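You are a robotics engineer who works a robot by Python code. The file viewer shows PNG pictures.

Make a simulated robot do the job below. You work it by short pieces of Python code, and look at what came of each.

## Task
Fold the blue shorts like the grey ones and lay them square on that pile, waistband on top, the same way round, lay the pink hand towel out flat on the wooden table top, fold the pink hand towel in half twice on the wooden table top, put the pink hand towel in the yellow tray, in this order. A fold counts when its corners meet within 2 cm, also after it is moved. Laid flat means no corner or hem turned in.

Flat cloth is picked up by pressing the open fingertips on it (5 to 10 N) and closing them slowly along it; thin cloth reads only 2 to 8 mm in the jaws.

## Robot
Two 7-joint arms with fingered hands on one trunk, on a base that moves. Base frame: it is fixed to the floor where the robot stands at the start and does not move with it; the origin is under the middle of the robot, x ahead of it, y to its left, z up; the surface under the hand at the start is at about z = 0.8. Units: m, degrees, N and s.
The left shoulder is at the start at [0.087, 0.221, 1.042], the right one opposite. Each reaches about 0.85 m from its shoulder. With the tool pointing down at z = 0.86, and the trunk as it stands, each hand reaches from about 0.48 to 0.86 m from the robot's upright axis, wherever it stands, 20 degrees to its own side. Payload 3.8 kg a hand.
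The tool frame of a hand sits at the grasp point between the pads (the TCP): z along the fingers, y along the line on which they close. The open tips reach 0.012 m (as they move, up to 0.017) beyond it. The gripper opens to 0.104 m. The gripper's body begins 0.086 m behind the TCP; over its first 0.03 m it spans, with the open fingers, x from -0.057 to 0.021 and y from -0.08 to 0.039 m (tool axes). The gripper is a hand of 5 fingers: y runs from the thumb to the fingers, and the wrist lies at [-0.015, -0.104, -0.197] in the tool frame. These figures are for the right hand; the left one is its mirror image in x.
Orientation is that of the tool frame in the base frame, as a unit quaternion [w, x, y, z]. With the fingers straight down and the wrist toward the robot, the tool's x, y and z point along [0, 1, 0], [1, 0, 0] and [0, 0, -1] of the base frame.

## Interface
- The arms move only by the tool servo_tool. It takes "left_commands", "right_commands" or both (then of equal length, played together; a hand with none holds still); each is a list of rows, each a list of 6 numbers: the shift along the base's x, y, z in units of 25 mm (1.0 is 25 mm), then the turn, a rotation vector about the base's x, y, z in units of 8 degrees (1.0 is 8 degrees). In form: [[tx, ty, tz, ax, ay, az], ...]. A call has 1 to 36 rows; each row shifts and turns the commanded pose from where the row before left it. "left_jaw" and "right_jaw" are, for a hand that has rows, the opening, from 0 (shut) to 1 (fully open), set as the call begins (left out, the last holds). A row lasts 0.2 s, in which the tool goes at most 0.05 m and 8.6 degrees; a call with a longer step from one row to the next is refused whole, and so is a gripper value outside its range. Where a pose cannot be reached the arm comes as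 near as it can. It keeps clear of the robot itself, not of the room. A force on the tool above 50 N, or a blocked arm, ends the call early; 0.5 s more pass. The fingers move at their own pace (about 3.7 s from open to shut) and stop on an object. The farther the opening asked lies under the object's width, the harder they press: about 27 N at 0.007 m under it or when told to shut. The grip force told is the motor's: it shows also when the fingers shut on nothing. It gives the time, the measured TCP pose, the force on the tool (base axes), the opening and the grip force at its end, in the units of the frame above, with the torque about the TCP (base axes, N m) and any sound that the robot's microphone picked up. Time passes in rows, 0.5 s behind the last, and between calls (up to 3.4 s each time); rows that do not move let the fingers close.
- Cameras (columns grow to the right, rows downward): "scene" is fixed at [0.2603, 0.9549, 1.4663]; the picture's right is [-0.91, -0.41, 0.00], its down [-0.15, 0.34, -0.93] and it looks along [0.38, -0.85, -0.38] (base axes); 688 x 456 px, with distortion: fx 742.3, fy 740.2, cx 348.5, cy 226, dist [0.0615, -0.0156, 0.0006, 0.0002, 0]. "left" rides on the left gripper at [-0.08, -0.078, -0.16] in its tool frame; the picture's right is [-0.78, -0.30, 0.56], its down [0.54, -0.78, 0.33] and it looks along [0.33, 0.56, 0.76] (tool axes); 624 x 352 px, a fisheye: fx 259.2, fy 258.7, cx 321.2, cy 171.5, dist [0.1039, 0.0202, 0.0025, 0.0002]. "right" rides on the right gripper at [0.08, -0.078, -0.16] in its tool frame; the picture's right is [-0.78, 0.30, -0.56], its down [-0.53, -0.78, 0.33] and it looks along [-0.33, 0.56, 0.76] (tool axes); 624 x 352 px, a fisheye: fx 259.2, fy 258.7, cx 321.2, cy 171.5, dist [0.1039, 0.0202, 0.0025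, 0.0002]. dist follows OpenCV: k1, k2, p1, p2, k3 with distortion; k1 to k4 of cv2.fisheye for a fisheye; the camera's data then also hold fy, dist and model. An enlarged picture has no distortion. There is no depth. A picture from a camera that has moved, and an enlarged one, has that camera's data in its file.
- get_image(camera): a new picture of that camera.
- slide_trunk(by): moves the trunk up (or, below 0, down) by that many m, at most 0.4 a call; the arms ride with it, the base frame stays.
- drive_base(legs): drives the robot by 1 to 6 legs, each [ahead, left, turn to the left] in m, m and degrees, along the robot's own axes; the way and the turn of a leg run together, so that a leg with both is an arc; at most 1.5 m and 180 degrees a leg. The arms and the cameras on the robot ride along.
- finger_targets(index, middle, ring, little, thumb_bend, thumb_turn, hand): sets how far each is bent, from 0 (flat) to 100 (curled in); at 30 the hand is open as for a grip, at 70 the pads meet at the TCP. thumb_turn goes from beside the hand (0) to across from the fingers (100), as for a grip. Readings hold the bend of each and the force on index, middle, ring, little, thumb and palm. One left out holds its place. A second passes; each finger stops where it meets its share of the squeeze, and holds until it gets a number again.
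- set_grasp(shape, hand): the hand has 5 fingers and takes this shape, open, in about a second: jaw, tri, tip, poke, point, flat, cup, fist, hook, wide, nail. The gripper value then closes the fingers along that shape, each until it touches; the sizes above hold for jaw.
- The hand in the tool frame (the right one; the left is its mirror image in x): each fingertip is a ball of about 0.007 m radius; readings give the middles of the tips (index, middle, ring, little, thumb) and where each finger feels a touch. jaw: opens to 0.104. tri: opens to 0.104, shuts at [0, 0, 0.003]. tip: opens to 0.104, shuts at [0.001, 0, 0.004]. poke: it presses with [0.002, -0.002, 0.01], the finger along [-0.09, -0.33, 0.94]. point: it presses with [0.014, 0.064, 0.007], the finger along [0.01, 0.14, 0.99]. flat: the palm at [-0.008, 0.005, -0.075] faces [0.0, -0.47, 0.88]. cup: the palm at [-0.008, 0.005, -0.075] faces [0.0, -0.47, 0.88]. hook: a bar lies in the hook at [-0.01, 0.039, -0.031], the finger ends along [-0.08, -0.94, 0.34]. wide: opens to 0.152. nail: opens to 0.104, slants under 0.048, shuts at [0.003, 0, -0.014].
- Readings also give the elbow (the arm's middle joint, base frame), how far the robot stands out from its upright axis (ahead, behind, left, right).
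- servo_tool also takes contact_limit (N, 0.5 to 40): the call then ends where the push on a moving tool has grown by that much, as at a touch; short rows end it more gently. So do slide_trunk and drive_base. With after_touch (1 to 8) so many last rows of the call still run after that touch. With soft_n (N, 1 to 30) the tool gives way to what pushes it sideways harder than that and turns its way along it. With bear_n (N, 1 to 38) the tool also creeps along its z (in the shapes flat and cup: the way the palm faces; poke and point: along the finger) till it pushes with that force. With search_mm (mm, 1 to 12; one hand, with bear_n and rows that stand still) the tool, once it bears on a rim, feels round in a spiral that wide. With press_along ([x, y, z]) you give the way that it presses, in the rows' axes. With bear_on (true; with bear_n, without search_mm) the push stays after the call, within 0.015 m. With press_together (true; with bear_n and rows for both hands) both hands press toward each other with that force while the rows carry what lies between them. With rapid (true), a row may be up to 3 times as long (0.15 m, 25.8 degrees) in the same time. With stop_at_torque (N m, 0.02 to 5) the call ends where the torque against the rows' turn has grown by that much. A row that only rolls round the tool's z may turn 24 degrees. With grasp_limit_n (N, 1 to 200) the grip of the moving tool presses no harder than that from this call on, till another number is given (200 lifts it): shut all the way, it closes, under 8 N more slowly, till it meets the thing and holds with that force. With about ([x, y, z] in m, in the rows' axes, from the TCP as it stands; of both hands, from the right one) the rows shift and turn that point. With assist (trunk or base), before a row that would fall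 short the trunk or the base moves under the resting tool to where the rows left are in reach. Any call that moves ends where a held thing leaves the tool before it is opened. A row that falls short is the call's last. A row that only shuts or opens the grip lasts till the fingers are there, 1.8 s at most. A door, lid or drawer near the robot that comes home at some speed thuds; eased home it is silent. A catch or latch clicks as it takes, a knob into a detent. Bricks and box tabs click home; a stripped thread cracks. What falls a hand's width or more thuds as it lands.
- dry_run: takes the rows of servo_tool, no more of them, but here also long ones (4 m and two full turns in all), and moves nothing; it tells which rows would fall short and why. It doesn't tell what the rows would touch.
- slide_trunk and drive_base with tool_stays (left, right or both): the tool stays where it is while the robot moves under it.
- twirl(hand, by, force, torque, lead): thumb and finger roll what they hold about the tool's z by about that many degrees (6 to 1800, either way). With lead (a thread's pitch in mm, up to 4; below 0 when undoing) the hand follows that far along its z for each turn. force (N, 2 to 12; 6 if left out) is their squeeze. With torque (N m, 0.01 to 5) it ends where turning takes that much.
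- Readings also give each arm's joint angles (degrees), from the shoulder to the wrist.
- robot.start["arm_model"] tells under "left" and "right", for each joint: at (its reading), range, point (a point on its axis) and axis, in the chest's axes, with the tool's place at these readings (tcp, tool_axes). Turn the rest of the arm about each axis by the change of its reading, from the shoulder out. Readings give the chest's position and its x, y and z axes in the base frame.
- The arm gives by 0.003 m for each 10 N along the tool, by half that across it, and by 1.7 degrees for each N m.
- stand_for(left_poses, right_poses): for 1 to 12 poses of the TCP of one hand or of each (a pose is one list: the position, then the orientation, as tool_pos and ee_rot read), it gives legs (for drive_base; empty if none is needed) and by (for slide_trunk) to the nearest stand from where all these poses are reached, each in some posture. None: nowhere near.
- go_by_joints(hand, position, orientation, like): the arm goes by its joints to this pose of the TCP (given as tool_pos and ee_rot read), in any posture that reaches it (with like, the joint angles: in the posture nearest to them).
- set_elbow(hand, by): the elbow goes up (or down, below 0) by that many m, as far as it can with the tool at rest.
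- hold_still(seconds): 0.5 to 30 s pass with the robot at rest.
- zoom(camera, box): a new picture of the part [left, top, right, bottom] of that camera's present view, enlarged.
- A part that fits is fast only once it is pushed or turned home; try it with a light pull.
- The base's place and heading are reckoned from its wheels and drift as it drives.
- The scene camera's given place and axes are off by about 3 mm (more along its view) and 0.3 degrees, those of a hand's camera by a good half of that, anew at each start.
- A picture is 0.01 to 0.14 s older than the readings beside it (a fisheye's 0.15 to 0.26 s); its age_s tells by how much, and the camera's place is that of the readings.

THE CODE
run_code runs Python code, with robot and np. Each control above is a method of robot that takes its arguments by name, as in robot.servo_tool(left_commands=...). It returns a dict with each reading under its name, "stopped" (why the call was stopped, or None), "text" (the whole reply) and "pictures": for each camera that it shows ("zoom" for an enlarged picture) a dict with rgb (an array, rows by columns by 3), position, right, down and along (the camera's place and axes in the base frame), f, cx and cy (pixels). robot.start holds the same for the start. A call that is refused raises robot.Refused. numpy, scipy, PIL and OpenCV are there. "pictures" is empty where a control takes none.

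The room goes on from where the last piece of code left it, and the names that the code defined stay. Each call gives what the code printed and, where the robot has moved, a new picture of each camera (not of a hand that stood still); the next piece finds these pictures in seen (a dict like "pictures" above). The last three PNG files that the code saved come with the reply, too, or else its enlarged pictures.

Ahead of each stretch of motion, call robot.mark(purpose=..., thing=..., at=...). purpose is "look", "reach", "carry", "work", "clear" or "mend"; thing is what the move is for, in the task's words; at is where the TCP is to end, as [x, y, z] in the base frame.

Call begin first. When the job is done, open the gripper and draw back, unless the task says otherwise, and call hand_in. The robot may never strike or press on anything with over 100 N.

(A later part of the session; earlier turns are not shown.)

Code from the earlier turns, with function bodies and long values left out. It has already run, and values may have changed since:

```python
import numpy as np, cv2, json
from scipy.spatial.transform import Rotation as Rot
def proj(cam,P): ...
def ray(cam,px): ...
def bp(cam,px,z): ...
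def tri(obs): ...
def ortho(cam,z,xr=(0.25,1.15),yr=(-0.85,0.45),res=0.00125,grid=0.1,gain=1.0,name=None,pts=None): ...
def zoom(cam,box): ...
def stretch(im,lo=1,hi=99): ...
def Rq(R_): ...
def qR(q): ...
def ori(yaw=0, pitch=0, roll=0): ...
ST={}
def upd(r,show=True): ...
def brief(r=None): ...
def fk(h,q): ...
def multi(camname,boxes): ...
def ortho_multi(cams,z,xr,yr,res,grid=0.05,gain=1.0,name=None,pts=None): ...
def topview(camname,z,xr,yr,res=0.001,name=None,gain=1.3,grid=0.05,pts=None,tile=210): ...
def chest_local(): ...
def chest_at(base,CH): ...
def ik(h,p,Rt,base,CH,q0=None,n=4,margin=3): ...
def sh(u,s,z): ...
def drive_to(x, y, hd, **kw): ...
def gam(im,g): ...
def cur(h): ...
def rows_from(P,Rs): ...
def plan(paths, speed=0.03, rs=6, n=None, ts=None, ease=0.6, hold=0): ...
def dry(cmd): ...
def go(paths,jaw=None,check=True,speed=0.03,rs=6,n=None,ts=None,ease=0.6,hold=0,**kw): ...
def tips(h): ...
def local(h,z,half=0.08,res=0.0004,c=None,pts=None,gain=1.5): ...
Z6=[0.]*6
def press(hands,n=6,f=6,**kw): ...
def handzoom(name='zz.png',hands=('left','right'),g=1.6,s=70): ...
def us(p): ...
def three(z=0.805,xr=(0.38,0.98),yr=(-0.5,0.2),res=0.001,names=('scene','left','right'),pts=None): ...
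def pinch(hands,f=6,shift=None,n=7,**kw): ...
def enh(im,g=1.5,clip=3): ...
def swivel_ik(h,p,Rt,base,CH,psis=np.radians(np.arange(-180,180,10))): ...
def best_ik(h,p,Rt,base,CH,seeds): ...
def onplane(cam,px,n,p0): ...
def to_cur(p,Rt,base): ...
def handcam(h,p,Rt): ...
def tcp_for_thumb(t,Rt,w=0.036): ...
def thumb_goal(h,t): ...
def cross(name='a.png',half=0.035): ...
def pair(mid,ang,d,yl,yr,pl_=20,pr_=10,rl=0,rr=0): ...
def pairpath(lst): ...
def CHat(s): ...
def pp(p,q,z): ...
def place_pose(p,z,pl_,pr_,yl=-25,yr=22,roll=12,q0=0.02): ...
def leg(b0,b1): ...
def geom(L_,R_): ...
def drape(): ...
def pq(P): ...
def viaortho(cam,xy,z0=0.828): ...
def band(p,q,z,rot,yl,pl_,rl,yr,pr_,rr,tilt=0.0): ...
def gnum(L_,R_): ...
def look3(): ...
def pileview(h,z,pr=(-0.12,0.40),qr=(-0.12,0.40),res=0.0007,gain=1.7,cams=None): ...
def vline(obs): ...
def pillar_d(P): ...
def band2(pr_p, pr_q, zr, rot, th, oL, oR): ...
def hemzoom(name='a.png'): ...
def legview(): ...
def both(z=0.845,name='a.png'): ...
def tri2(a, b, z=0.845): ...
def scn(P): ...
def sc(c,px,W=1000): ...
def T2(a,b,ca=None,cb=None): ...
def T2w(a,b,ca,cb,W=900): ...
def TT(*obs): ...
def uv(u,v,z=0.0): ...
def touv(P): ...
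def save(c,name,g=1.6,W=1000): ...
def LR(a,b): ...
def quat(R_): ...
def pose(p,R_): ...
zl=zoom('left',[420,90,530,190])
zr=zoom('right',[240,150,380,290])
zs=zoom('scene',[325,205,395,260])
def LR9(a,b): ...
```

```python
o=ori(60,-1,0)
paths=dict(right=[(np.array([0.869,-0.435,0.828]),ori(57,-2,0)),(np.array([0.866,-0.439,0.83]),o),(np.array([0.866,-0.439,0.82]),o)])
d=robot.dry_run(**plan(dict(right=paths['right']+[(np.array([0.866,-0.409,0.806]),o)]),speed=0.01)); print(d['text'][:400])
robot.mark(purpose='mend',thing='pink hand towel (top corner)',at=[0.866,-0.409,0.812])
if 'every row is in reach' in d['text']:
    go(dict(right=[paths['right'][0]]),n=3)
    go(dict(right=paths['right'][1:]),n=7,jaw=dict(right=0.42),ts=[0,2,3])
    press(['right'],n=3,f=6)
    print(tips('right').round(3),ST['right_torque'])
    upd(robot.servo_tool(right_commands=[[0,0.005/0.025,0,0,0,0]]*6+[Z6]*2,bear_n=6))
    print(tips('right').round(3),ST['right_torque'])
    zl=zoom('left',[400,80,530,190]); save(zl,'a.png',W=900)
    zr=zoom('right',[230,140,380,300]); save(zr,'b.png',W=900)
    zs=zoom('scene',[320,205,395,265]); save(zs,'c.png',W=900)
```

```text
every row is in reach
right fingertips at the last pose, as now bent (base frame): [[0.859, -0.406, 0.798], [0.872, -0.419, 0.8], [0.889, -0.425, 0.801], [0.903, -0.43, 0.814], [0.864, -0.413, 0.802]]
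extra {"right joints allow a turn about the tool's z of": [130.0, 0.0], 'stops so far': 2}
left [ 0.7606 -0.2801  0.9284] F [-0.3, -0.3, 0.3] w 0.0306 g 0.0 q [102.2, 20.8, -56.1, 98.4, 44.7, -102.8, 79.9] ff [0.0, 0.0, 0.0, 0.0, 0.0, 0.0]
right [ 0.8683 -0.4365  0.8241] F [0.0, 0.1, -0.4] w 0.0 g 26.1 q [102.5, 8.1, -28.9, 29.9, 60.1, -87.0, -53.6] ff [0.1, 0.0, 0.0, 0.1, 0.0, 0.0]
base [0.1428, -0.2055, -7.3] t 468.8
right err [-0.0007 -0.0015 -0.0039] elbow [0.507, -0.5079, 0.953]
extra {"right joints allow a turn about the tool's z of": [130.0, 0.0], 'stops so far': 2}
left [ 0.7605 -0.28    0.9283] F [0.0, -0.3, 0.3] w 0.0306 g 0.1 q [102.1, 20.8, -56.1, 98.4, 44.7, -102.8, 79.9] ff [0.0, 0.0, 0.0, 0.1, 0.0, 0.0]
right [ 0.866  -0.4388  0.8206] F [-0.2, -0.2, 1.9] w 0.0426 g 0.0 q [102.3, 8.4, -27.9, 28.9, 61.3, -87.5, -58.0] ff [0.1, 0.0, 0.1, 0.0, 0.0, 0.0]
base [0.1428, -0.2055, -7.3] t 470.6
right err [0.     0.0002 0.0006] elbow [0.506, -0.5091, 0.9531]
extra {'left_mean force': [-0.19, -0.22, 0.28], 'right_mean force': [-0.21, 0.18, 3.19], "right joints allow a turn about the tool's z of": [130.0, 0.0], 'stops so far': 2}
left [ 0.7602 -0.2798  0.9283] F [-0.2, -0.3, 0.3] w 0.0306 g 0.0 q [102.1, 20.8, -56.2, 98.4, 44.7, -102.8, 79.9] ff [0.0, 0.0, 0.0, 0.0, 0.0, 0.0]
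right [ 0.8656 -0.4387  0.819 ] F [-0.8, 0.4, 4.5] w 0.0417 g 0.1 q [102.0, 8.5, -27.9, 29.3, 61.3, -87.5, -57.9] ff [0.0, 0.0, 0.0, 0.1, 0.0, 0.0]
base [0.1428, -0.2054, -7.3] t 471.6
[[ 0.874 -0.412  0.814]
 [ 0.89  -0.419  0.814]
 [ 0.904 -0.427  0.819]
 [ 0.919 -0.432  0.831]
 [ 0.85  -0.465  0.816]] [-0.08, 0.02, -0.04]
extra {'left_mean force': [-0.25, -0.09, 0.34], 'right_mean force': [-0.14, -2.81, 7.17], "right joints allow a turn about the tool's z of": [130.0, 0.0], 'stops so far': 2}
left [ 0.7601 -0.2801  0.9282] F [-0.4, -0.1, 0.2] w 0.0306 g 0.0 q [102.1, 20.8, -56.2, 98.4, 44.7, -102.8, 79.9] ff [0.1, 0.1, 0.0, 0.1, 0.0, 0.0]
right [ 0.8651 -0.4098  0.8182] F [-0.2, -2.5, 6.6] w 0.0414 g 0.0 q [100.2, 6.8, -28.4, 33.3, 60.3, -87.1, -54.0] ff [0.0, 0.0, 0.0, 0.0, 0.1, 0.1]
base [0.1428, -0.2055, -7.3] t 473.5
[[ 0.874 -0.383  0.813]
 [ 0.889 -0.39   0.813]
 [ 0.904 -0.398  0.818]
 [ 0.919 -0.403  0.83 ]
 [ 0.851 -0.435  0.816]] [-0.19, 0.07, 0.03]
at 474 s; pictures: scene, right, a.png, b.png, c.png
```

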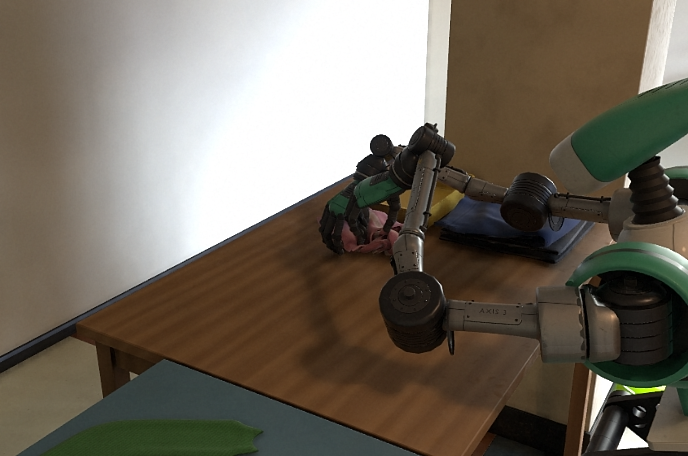

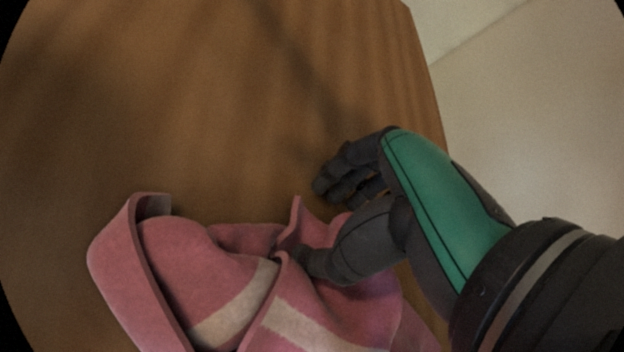

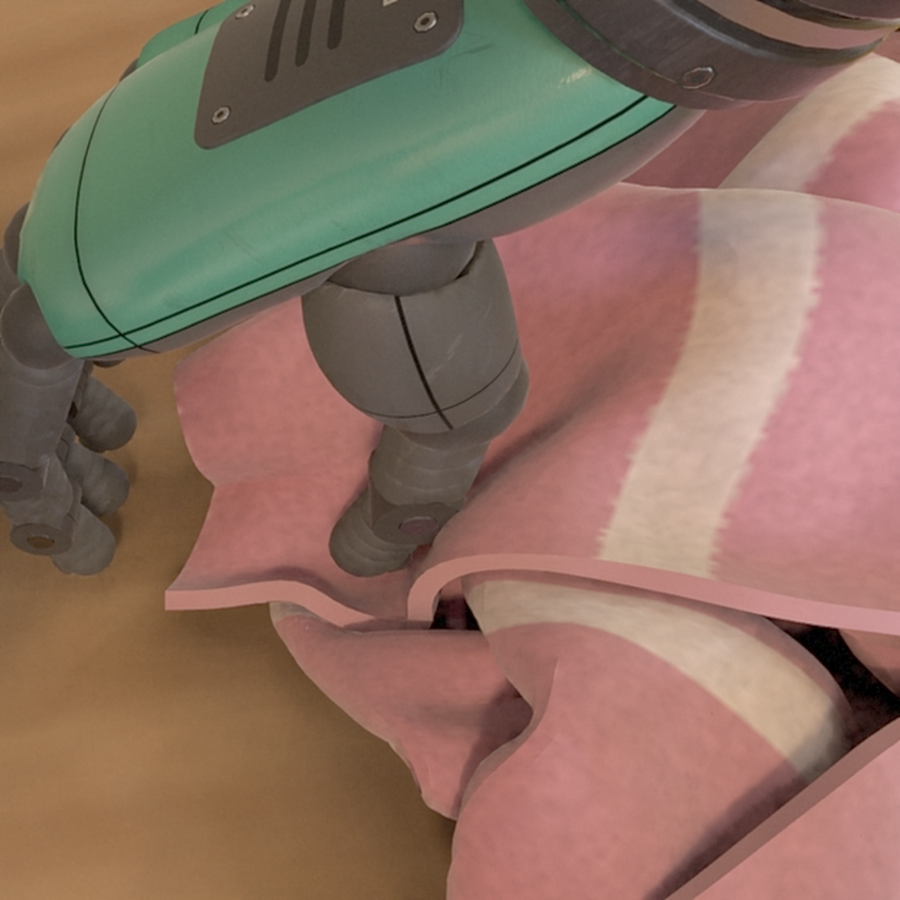

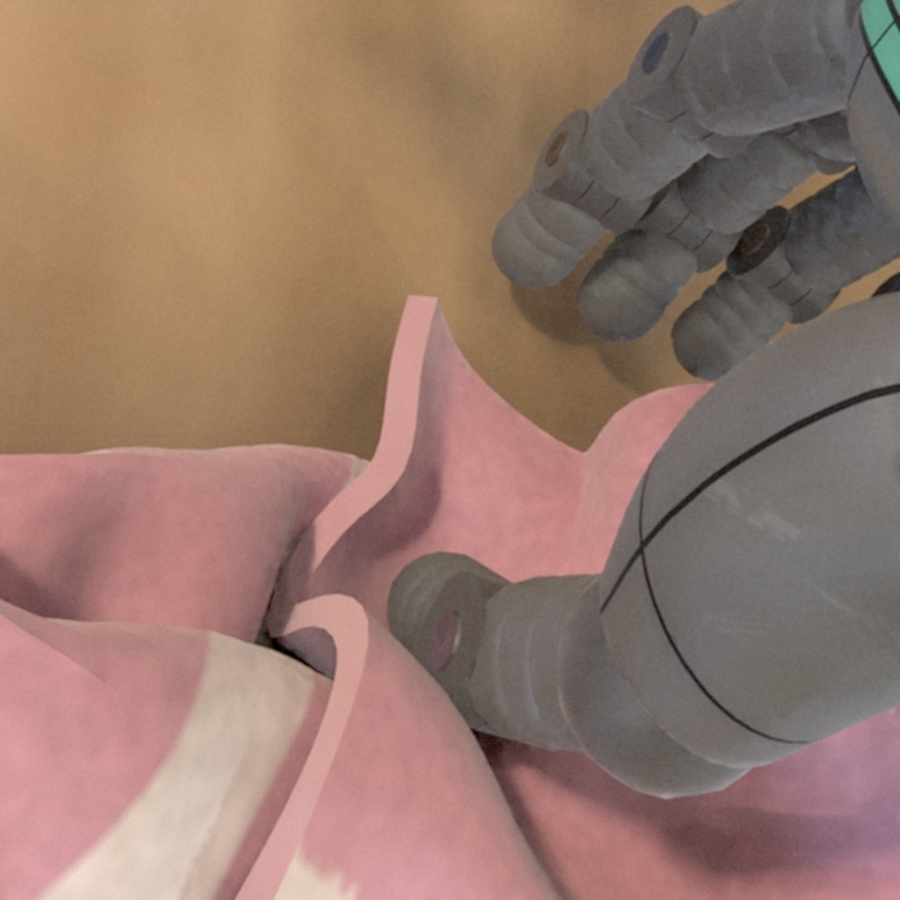

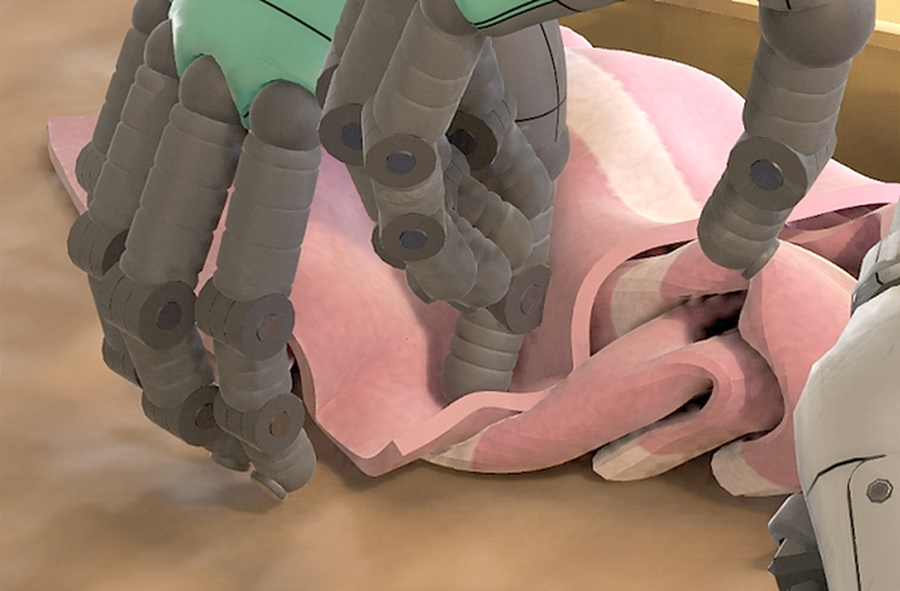

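```python
p,R_=cur('right'); t=tips('right')[4]
R1=ori(58,-8,0); p1=t+R1@R_.T@(p-t)+[0,0,-0.002]
rv=(Rot.from_matrix(R1)*Rot.from_matrix(R_).inv()).as_rotvec(degrees=True)
dp=p1-p; dp[2]=-0.003
rows=[list(map(float,dp/4/0.025))+list(map(float,rv/4/8))]*4+[Z6]*2
d=robot.dry_run(right_commands=rows); print(d['text'][:400])
if 'every row is in reach' in d['text']:
    upd(robot.servo_tool(right_commands=rows,bear_n=7))
    print(tips('right').round(3),ST['right_torque'])
    zr=zoom('right',[230,140,380,300]); save(zr,'b.png',W=900)
    zs=zoom('scene',[320,205,395,265]); save(zs,'c.png',W=900)
```

```text
every row is in reach
right fingertips at the last pose, as now bent (base frame): [[0.877, -0.382, 0.803], [0.891, -0.391, 0.803], [0.906, -0.4, 0.807], [0.921, -0.404, 0.819], [0.851, -0.433, 0.812]]
extra {'left_mean force': [-0.21, 0.02, 0.45], 'right_mean force': [-0.45, 0.22, 7.23], 'right_touch': [[0.0098, 0.0292, 0.0124], None, None, None, None], "right joints allow a turn about the tool's z of": [100.0, 0.0], 'stops so far': 2}
left [ 0.7597 -0.2799  0.9286] F [-0.2, 0.0, 0.4] w 0.0306 g 0.0 q [102.1, 20.8, -56.1, 98.4, 44.7, -102.8, 79.9] ff [0.0, 0.0, 0.0, 0.0, 0.1, 0.0]
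right [ 0.8663 -0.4083  0.8154] F [-1.8, 0.7, 5.8] w 0.0429 g 0.1 q [108.1, 1.2, -31.4, 17.8, 57.1, -85.6, -55.7] ff [2.7, 0.0, 0.1, 0.0, 0.0, 0.0]
base [0.1428, -0.2055, -7.3] t 475.2
[[ 0.876 -0.382  0.808]
 [ 0.891 -0.39   0.807]
 [ 0.905 -0.398  0.811]
 [ 0.921 -0.403  0.823]
 [ 0.851 -0.433  0.816]] [0.01, 0.0, 0.0]
at 475 s; pictures: scene, right, b.png, c.png
```

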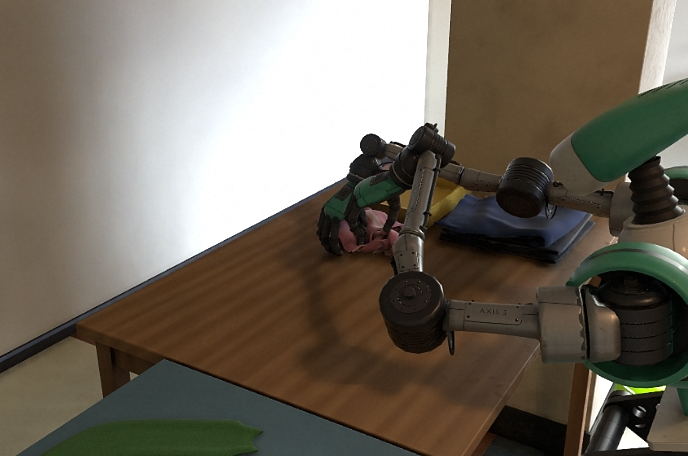

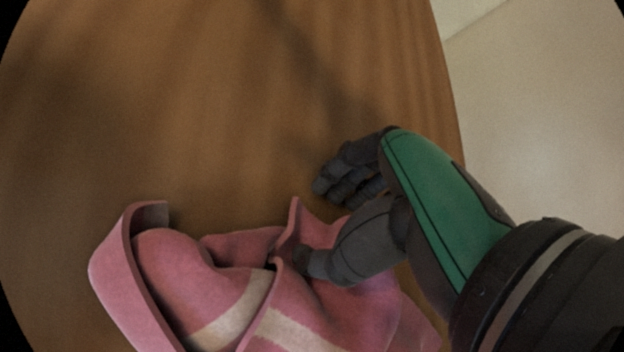

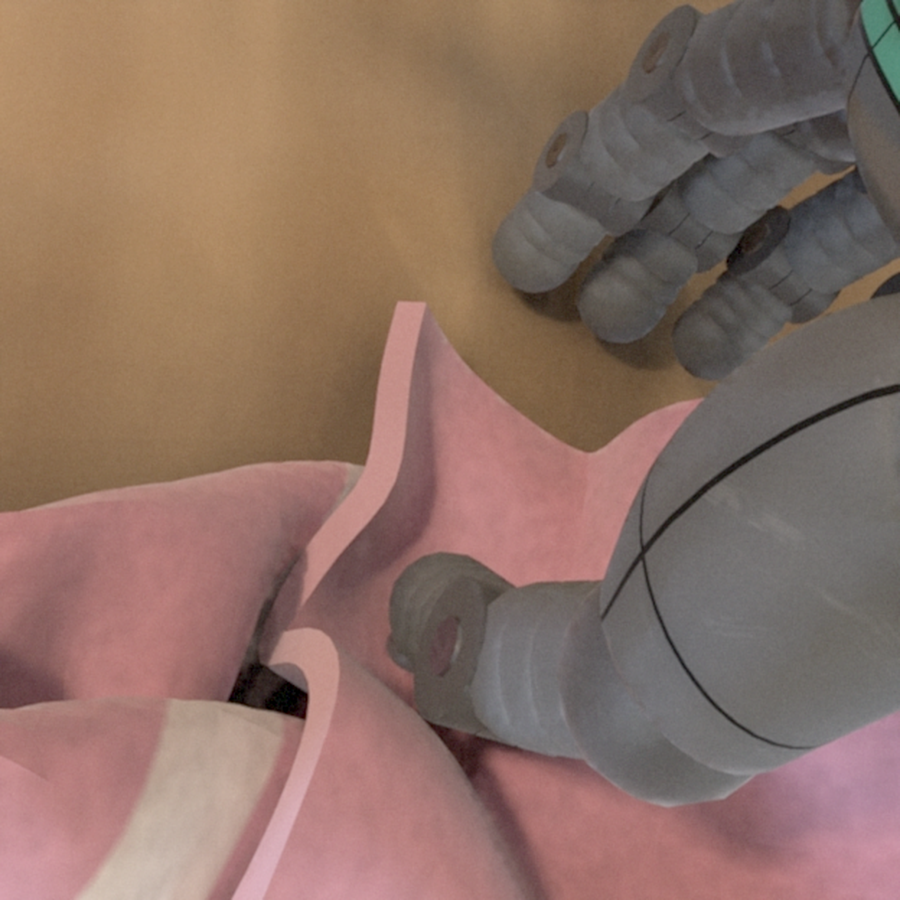

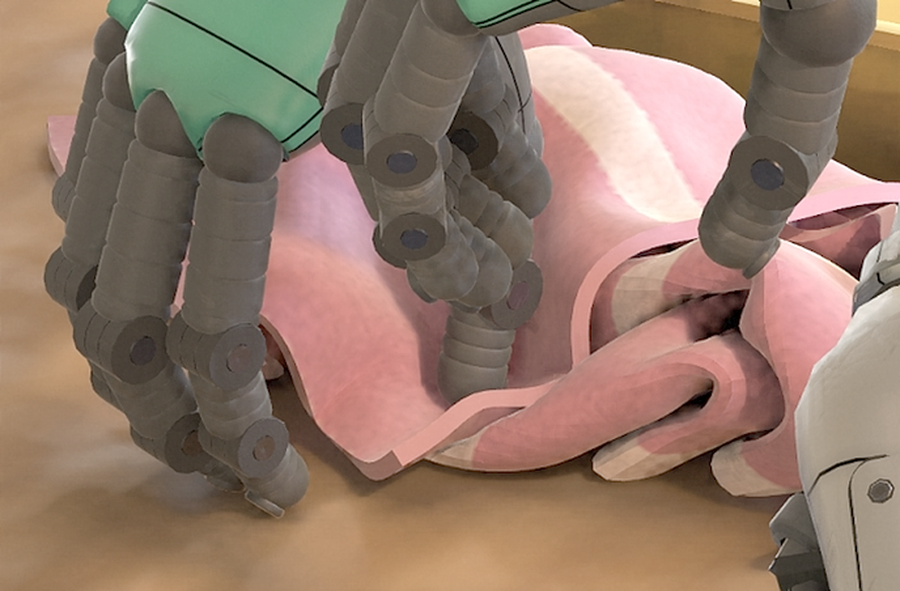

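```python
r=pinch(['right'],f=6,shift=dict(right=-0.011),n=9)
if ST['right_grasp_force']<20: upd(robot.servo_tool(right_commands=[[0,0,0.04,0,0,0]]+[Z6]*3,right_jaw=0.0))
print(tips('right').round(3))
zl=zoom('left',[400,80,530,190]); save(zl,'a.png',W=900)
zr=zoom('right',[230,140,380,300]); save(zr,'b.png',W=900)
zs=zoom('scene',[320,205,395,265]); save(zs,'c.png',W=900)
```

```text
extra {"right joints allow a turn about the tool's z of": [110.0, 0.0], 'stops so far': 2}
left [ 0.7601 -0.28    0.9285] F [-0.3, -0.1, 0.6] w 0.0306 g 0.1 q [102.2, 20.8, -56.1, 98.5, 44.7, -102.8, 79.9] ff [0.0, 0.0, 0.0, 0.0, 0.0, 0.0]
right [ 0.8616 -0.4169  0.8154] F [1.0, 1.9, 6.4] w 0.0 g 27.1 q [104.2, 4.4, -31.3, 26.6, 57.0, -88.2, -52.9] ff [0.0, 0.0, 0.1, 0.0, 0.0, 0.1]
base [0.1428, -0.2055, -7.3] t 479.0
[[ 0.855 -0.414  0.813]
 [ 0.869 -0.424  0.812]
 [ 0.885 -0.432  0.815]
 [ 0.9   -0.438  0.826]
 [ 0.853 -0.43   0.815]]
at 479 s; pictures: scene, right, a.png, b.png, c.png
```

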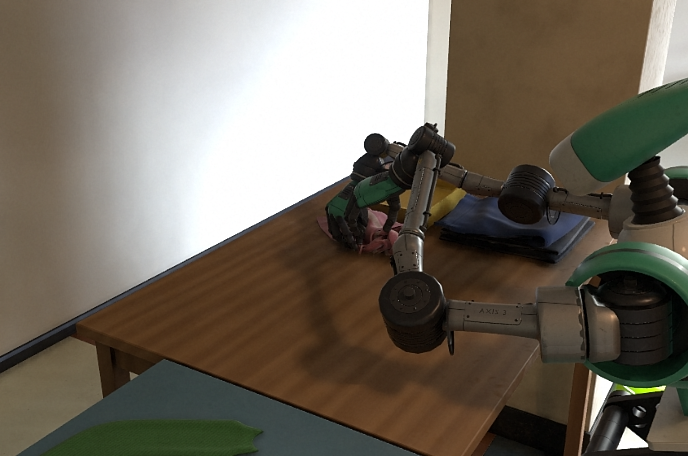

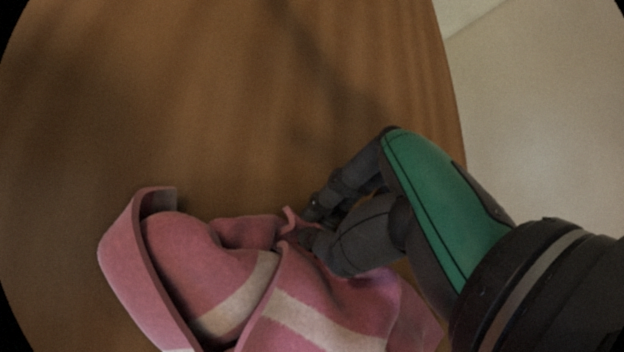

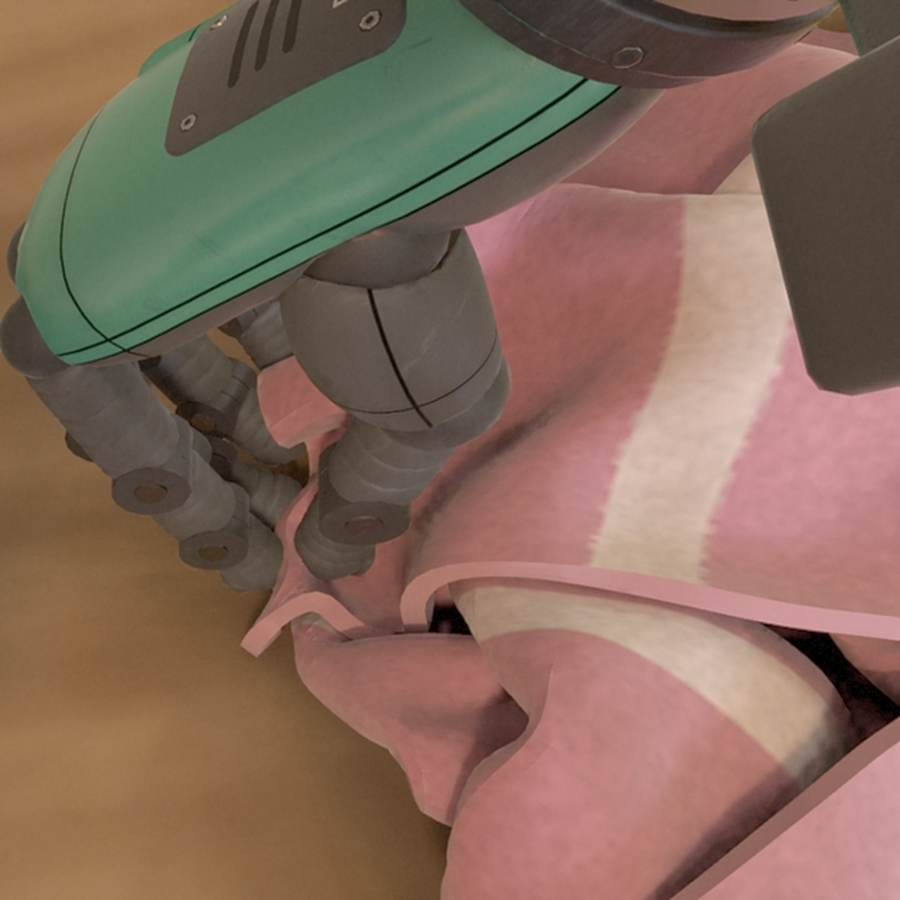

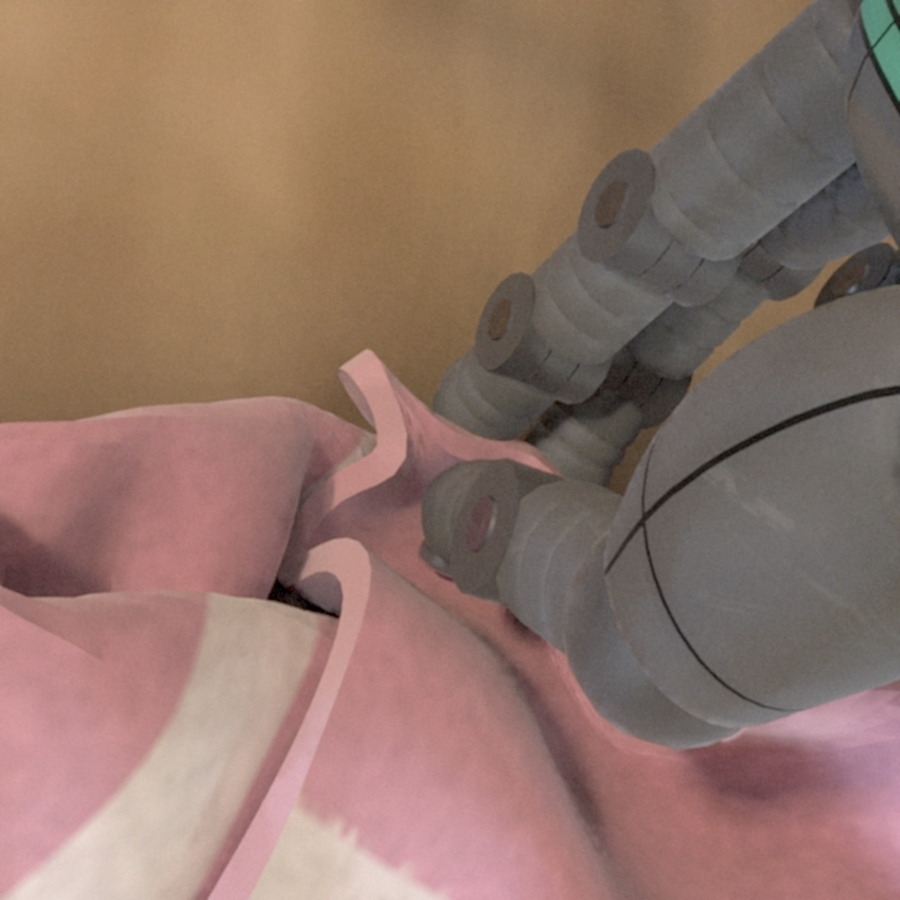

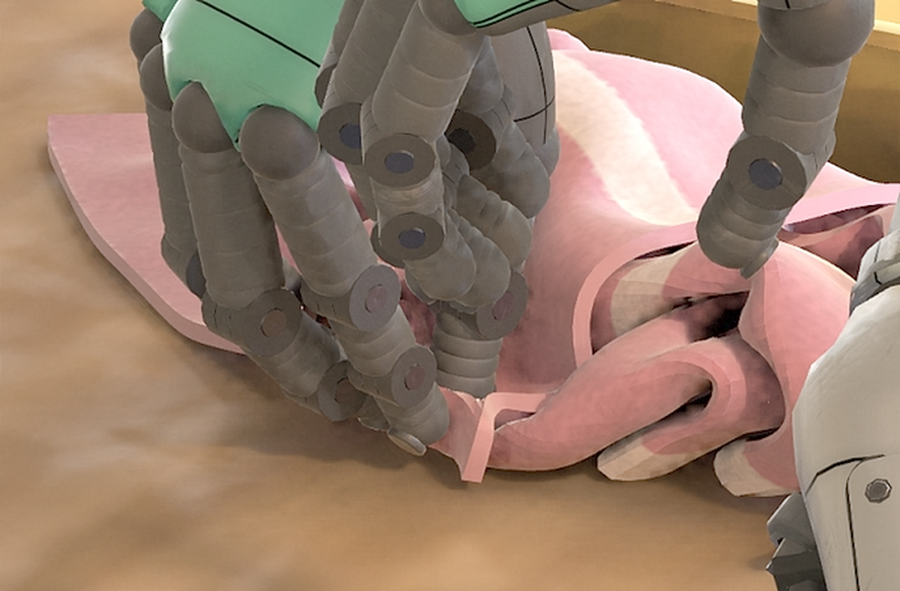

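```python
paths=dict(right=[(np.array([0.855,-0.422,0.85]),ori(54,-2,0)),(np.array([0.85,-0.44,0.90]),ori(45,6,0))])
d=robot.dry_run(**plan(paths,speed=0.015)); print(d['text'][:200])
robot.mark(purpose='work',thing='pink hand towel (top corner)',at=list(map(float,paths['right'][-1][0])))
if 'every row is in reach' in d['text']:
    go(paths,speed=0.015)
zl=zoom('left',[400,40,600,250]); save(zl,'a.png',W=900)
zr=zoom('right',[130,140,400,350]); save(zr,'b.png',W=900)
zs=zoom('scene',[310,175,420,265]); save(zs,'c.png',W=900)
```

```text
every row is in reach
right fingertips at the last pose, as now bent (base frame): [[0.845, -0.438, 0.893], [0.856, -0.45, 0.893], [0.87, -0.461, 0.895], [0.88, -0.472, 0.908], [0.838, -0.452, 0.893]]
extra {"right joints allow a turn about the tool's z of": [130.0, -20.0], 'stops so far': 2}
left [ 0.7609 -0.2801  0.9282] F [-0.2, -0.4, 0.5] w 0.0306 g 0.0 q [102.2, 20.8, -56.1, 98.5, 44.7, -102.8, 79.9] ff [0.0, 0.0, 0.0, 0.0, 0.0, 0.0]
right [ 0.85   -0.4415  0.8964] F [-0.1, 0.0, 0.4] w 0.0 g 27.2 q [94.4, 15.6, -22.6, 57.9, 58.5, -90.0, -31.7] ff [0.0, 0.0, 0.0, 0.0, 0.0, 0.0]
base [0.1428, -0.2055, -7.3] t 481.2
right err [ 0.     -0.0015 -0.0036] elbow [0.4899, -0.5469, 0.9163]
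at 481 s; pictures: scene, right, a.png, b.png, c.png
```

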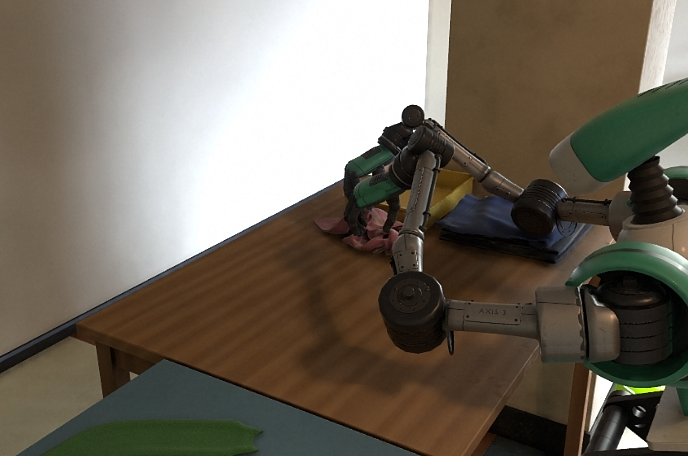

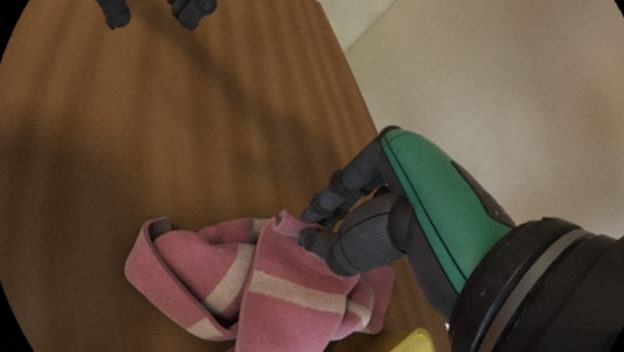

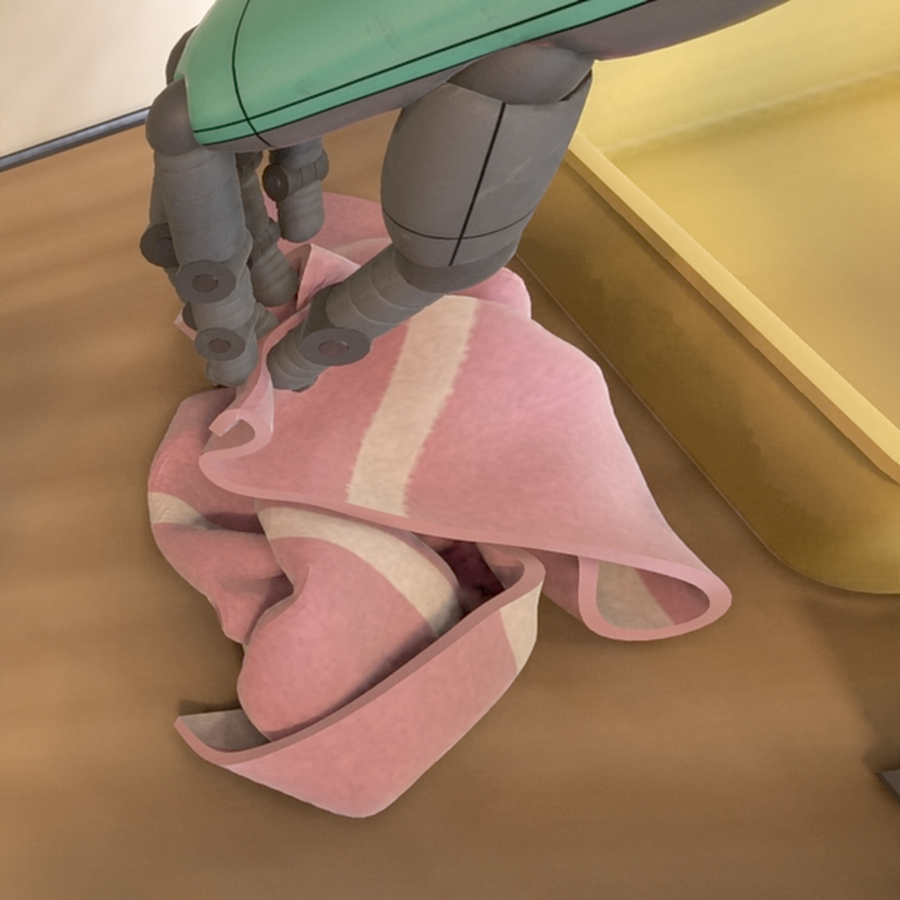

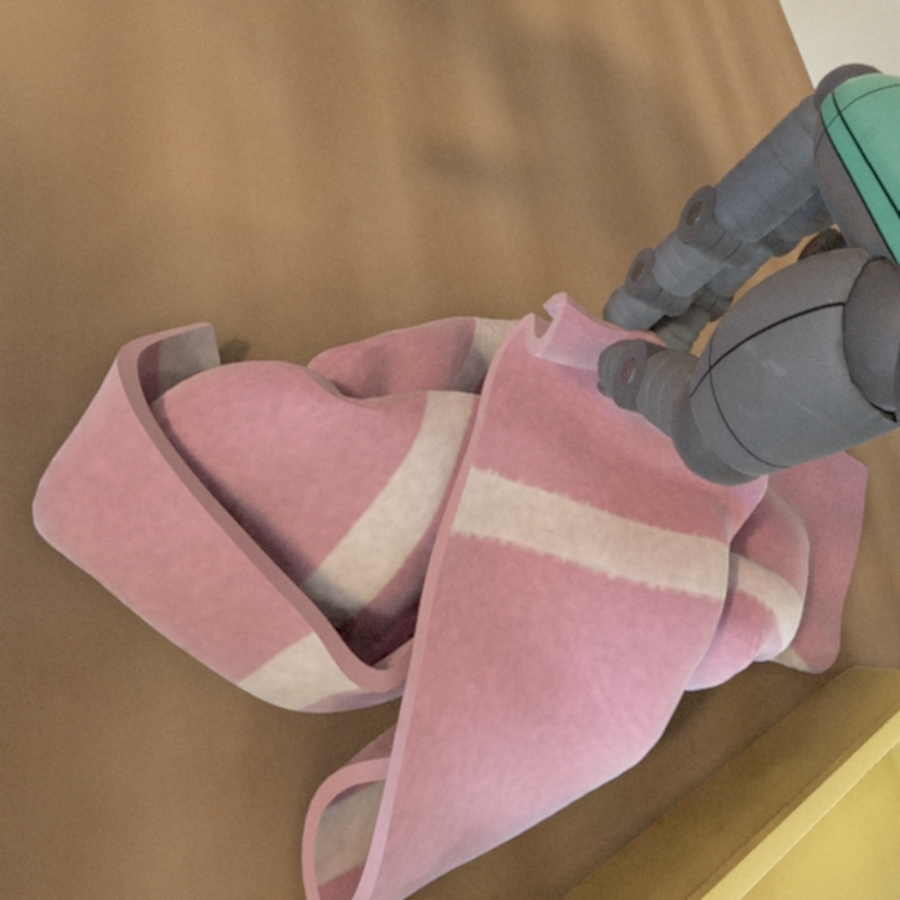

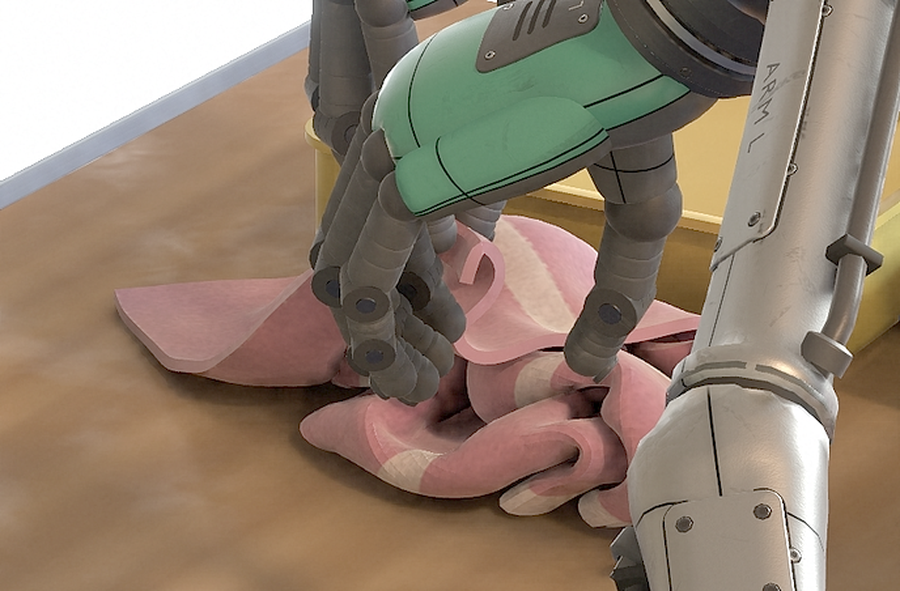

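```python
robot.mark(purpose='work',thing='pink hand towel (top corner)',at=[0.85,-0.44,1.0])
r=upd(robot.slide_trunk(by=0.10))
print(ST['left_elbow'],ST['right_elbow'],ST['trunk travel left (down, up)'])
zl=zoom('left',[380,60,600,300]); save(zl,'a.png',W=900)
zr=zoom('right',[130,140,400,350]); save(zr,'b.png',W=900)
zs=zoom('scene',[300,150,600,280]); save(zs,'c.png',W=1500)
```

```text
extra {'stops so far': 2}
left [ 0.763  -0.2808  1.0265] F [0.3, 0.2, 0.2] w 0.0306 g 0.1 q [78.5, 7.4, -38.8, 89.0, 22.6, -103.7, 62.3] ff [0.0, 0.0, 0.1, 0.1, 0.0, 0.0]
right [ 0.8519 -0.4423  0.9941] F [0.2, -0.2, 0.1] w 0.0 g 27.5 q [93.3, 6.9, -14.8, 32.5, 48.7, -83.6, -45.2] ff [0.1, 0.0, 0.0, 0.0, 0.1, 0.0]
base [0.143, -0.2055, -7.3] t 483.1
[0.5109, -0.0161, 1.0011] [0.463, -0.5029, 1.0798] [-0.177, 0.279]
at 484 s; pictures: scene, right, left, a.png, b.png, c.png
```

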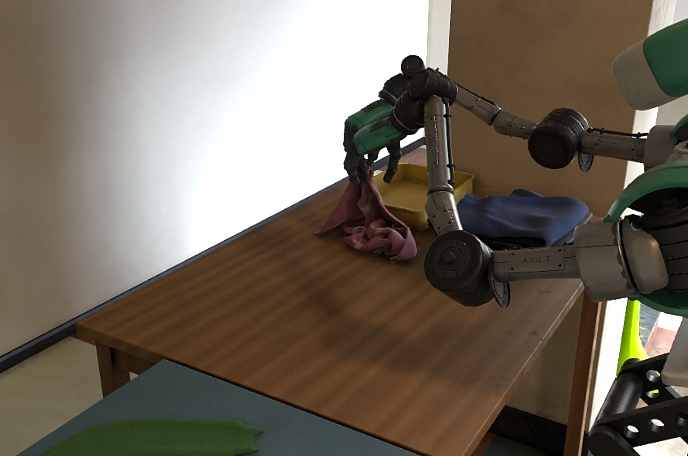

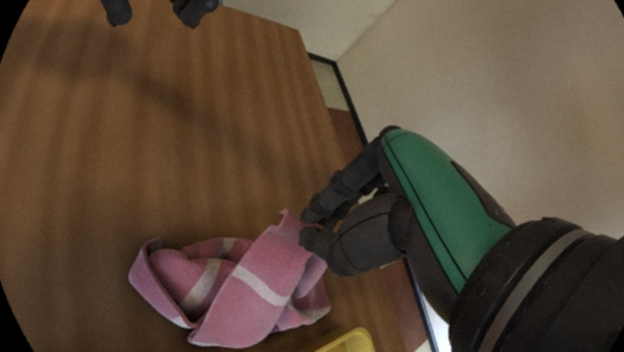

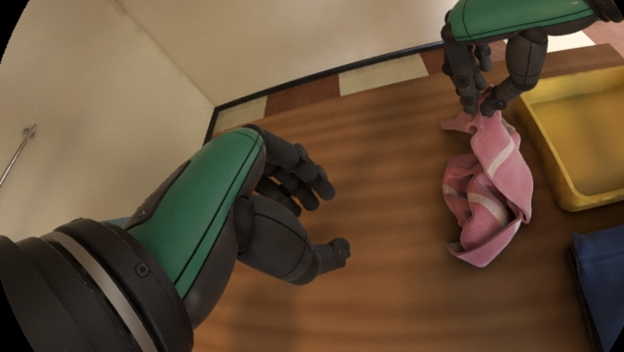

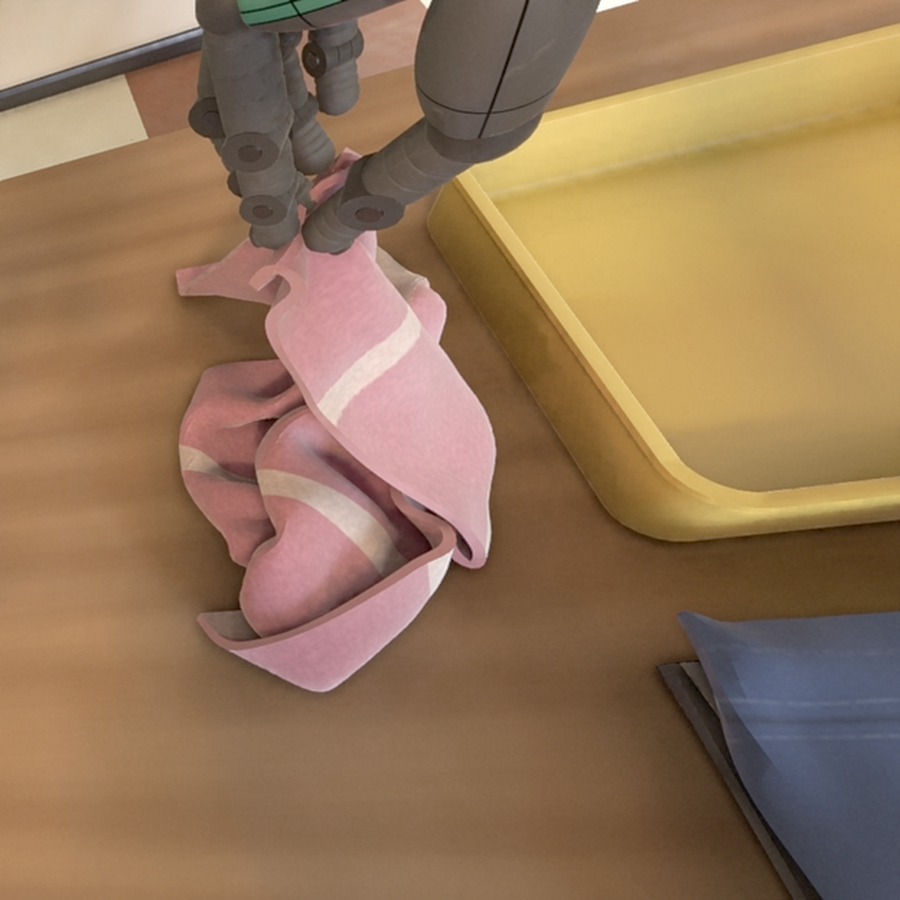

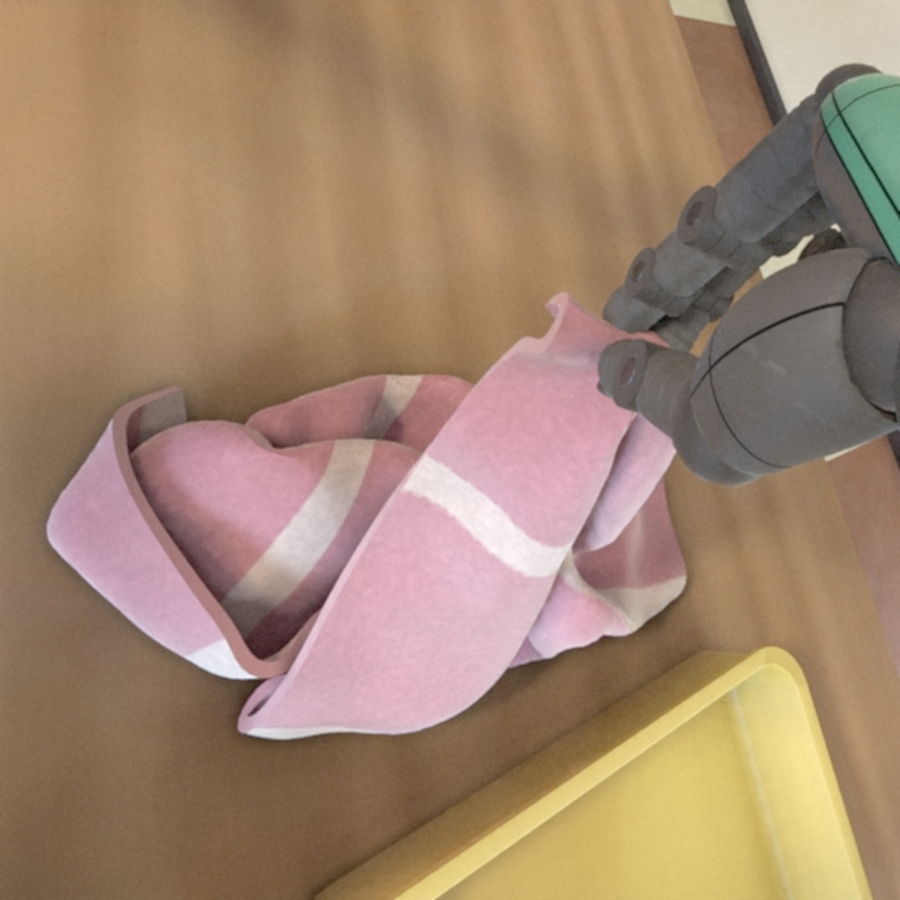

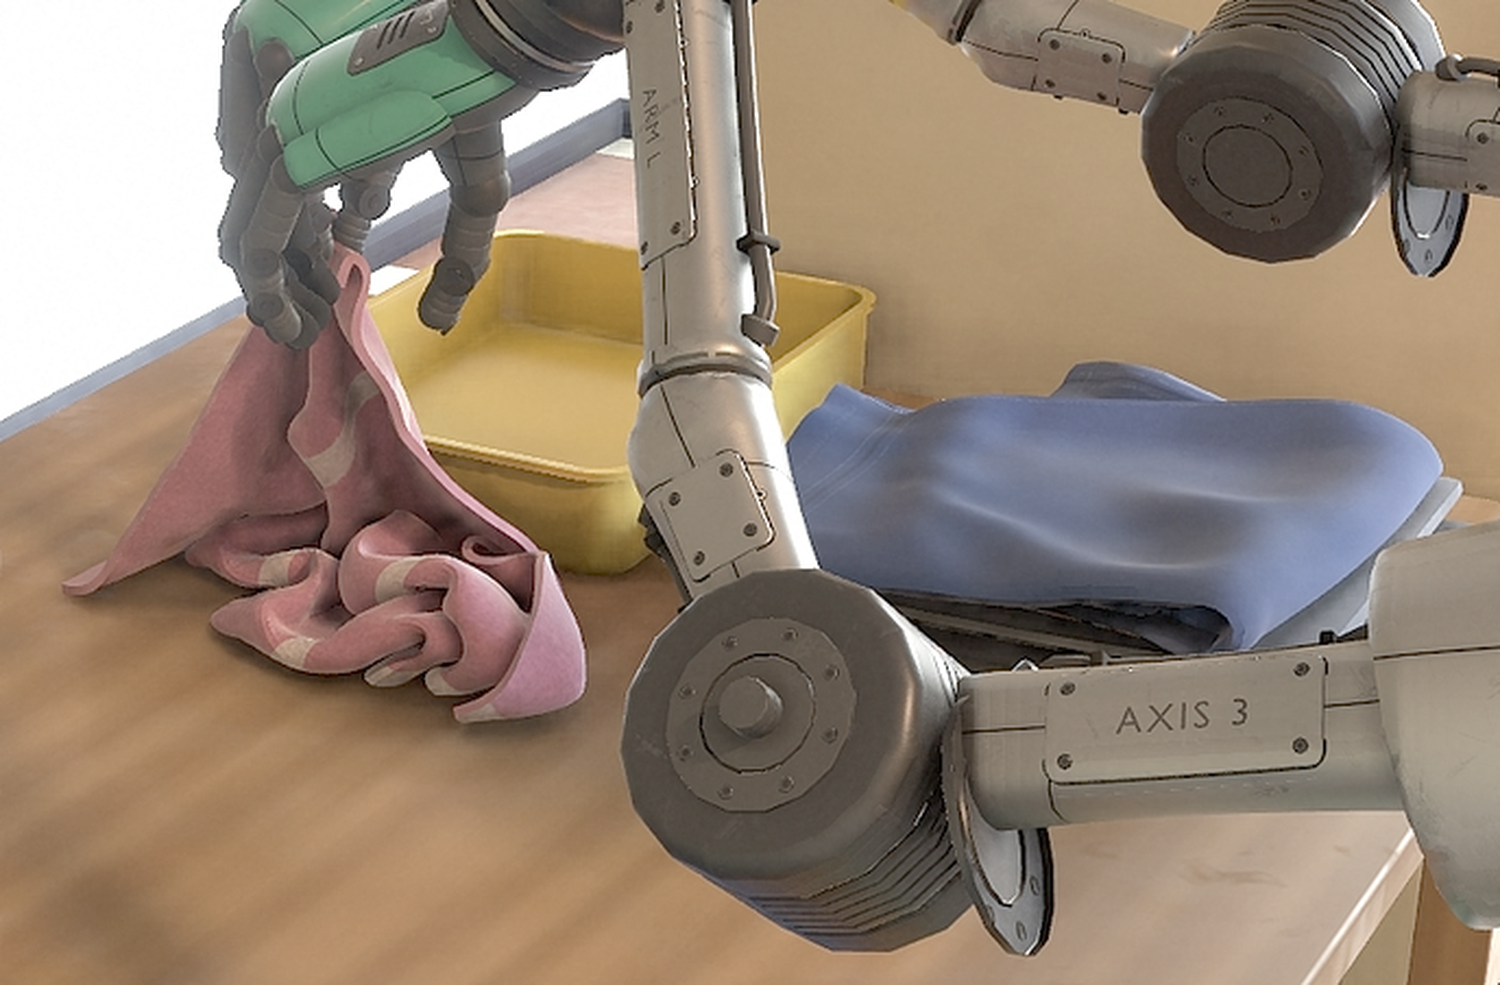

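```python
z1=zoom('scene',[380,205,425,265]); save(z1,'a.png',1.9,800)
zl=zoom('left',[440,185,540,275]); save(zl,'b.png',W=900)
zr=zoom('right',[120,225,230,345]); save(zr,'c.png',W=900)
```

```text
at 484 s; pictures: a.png, b.png, c.png
```

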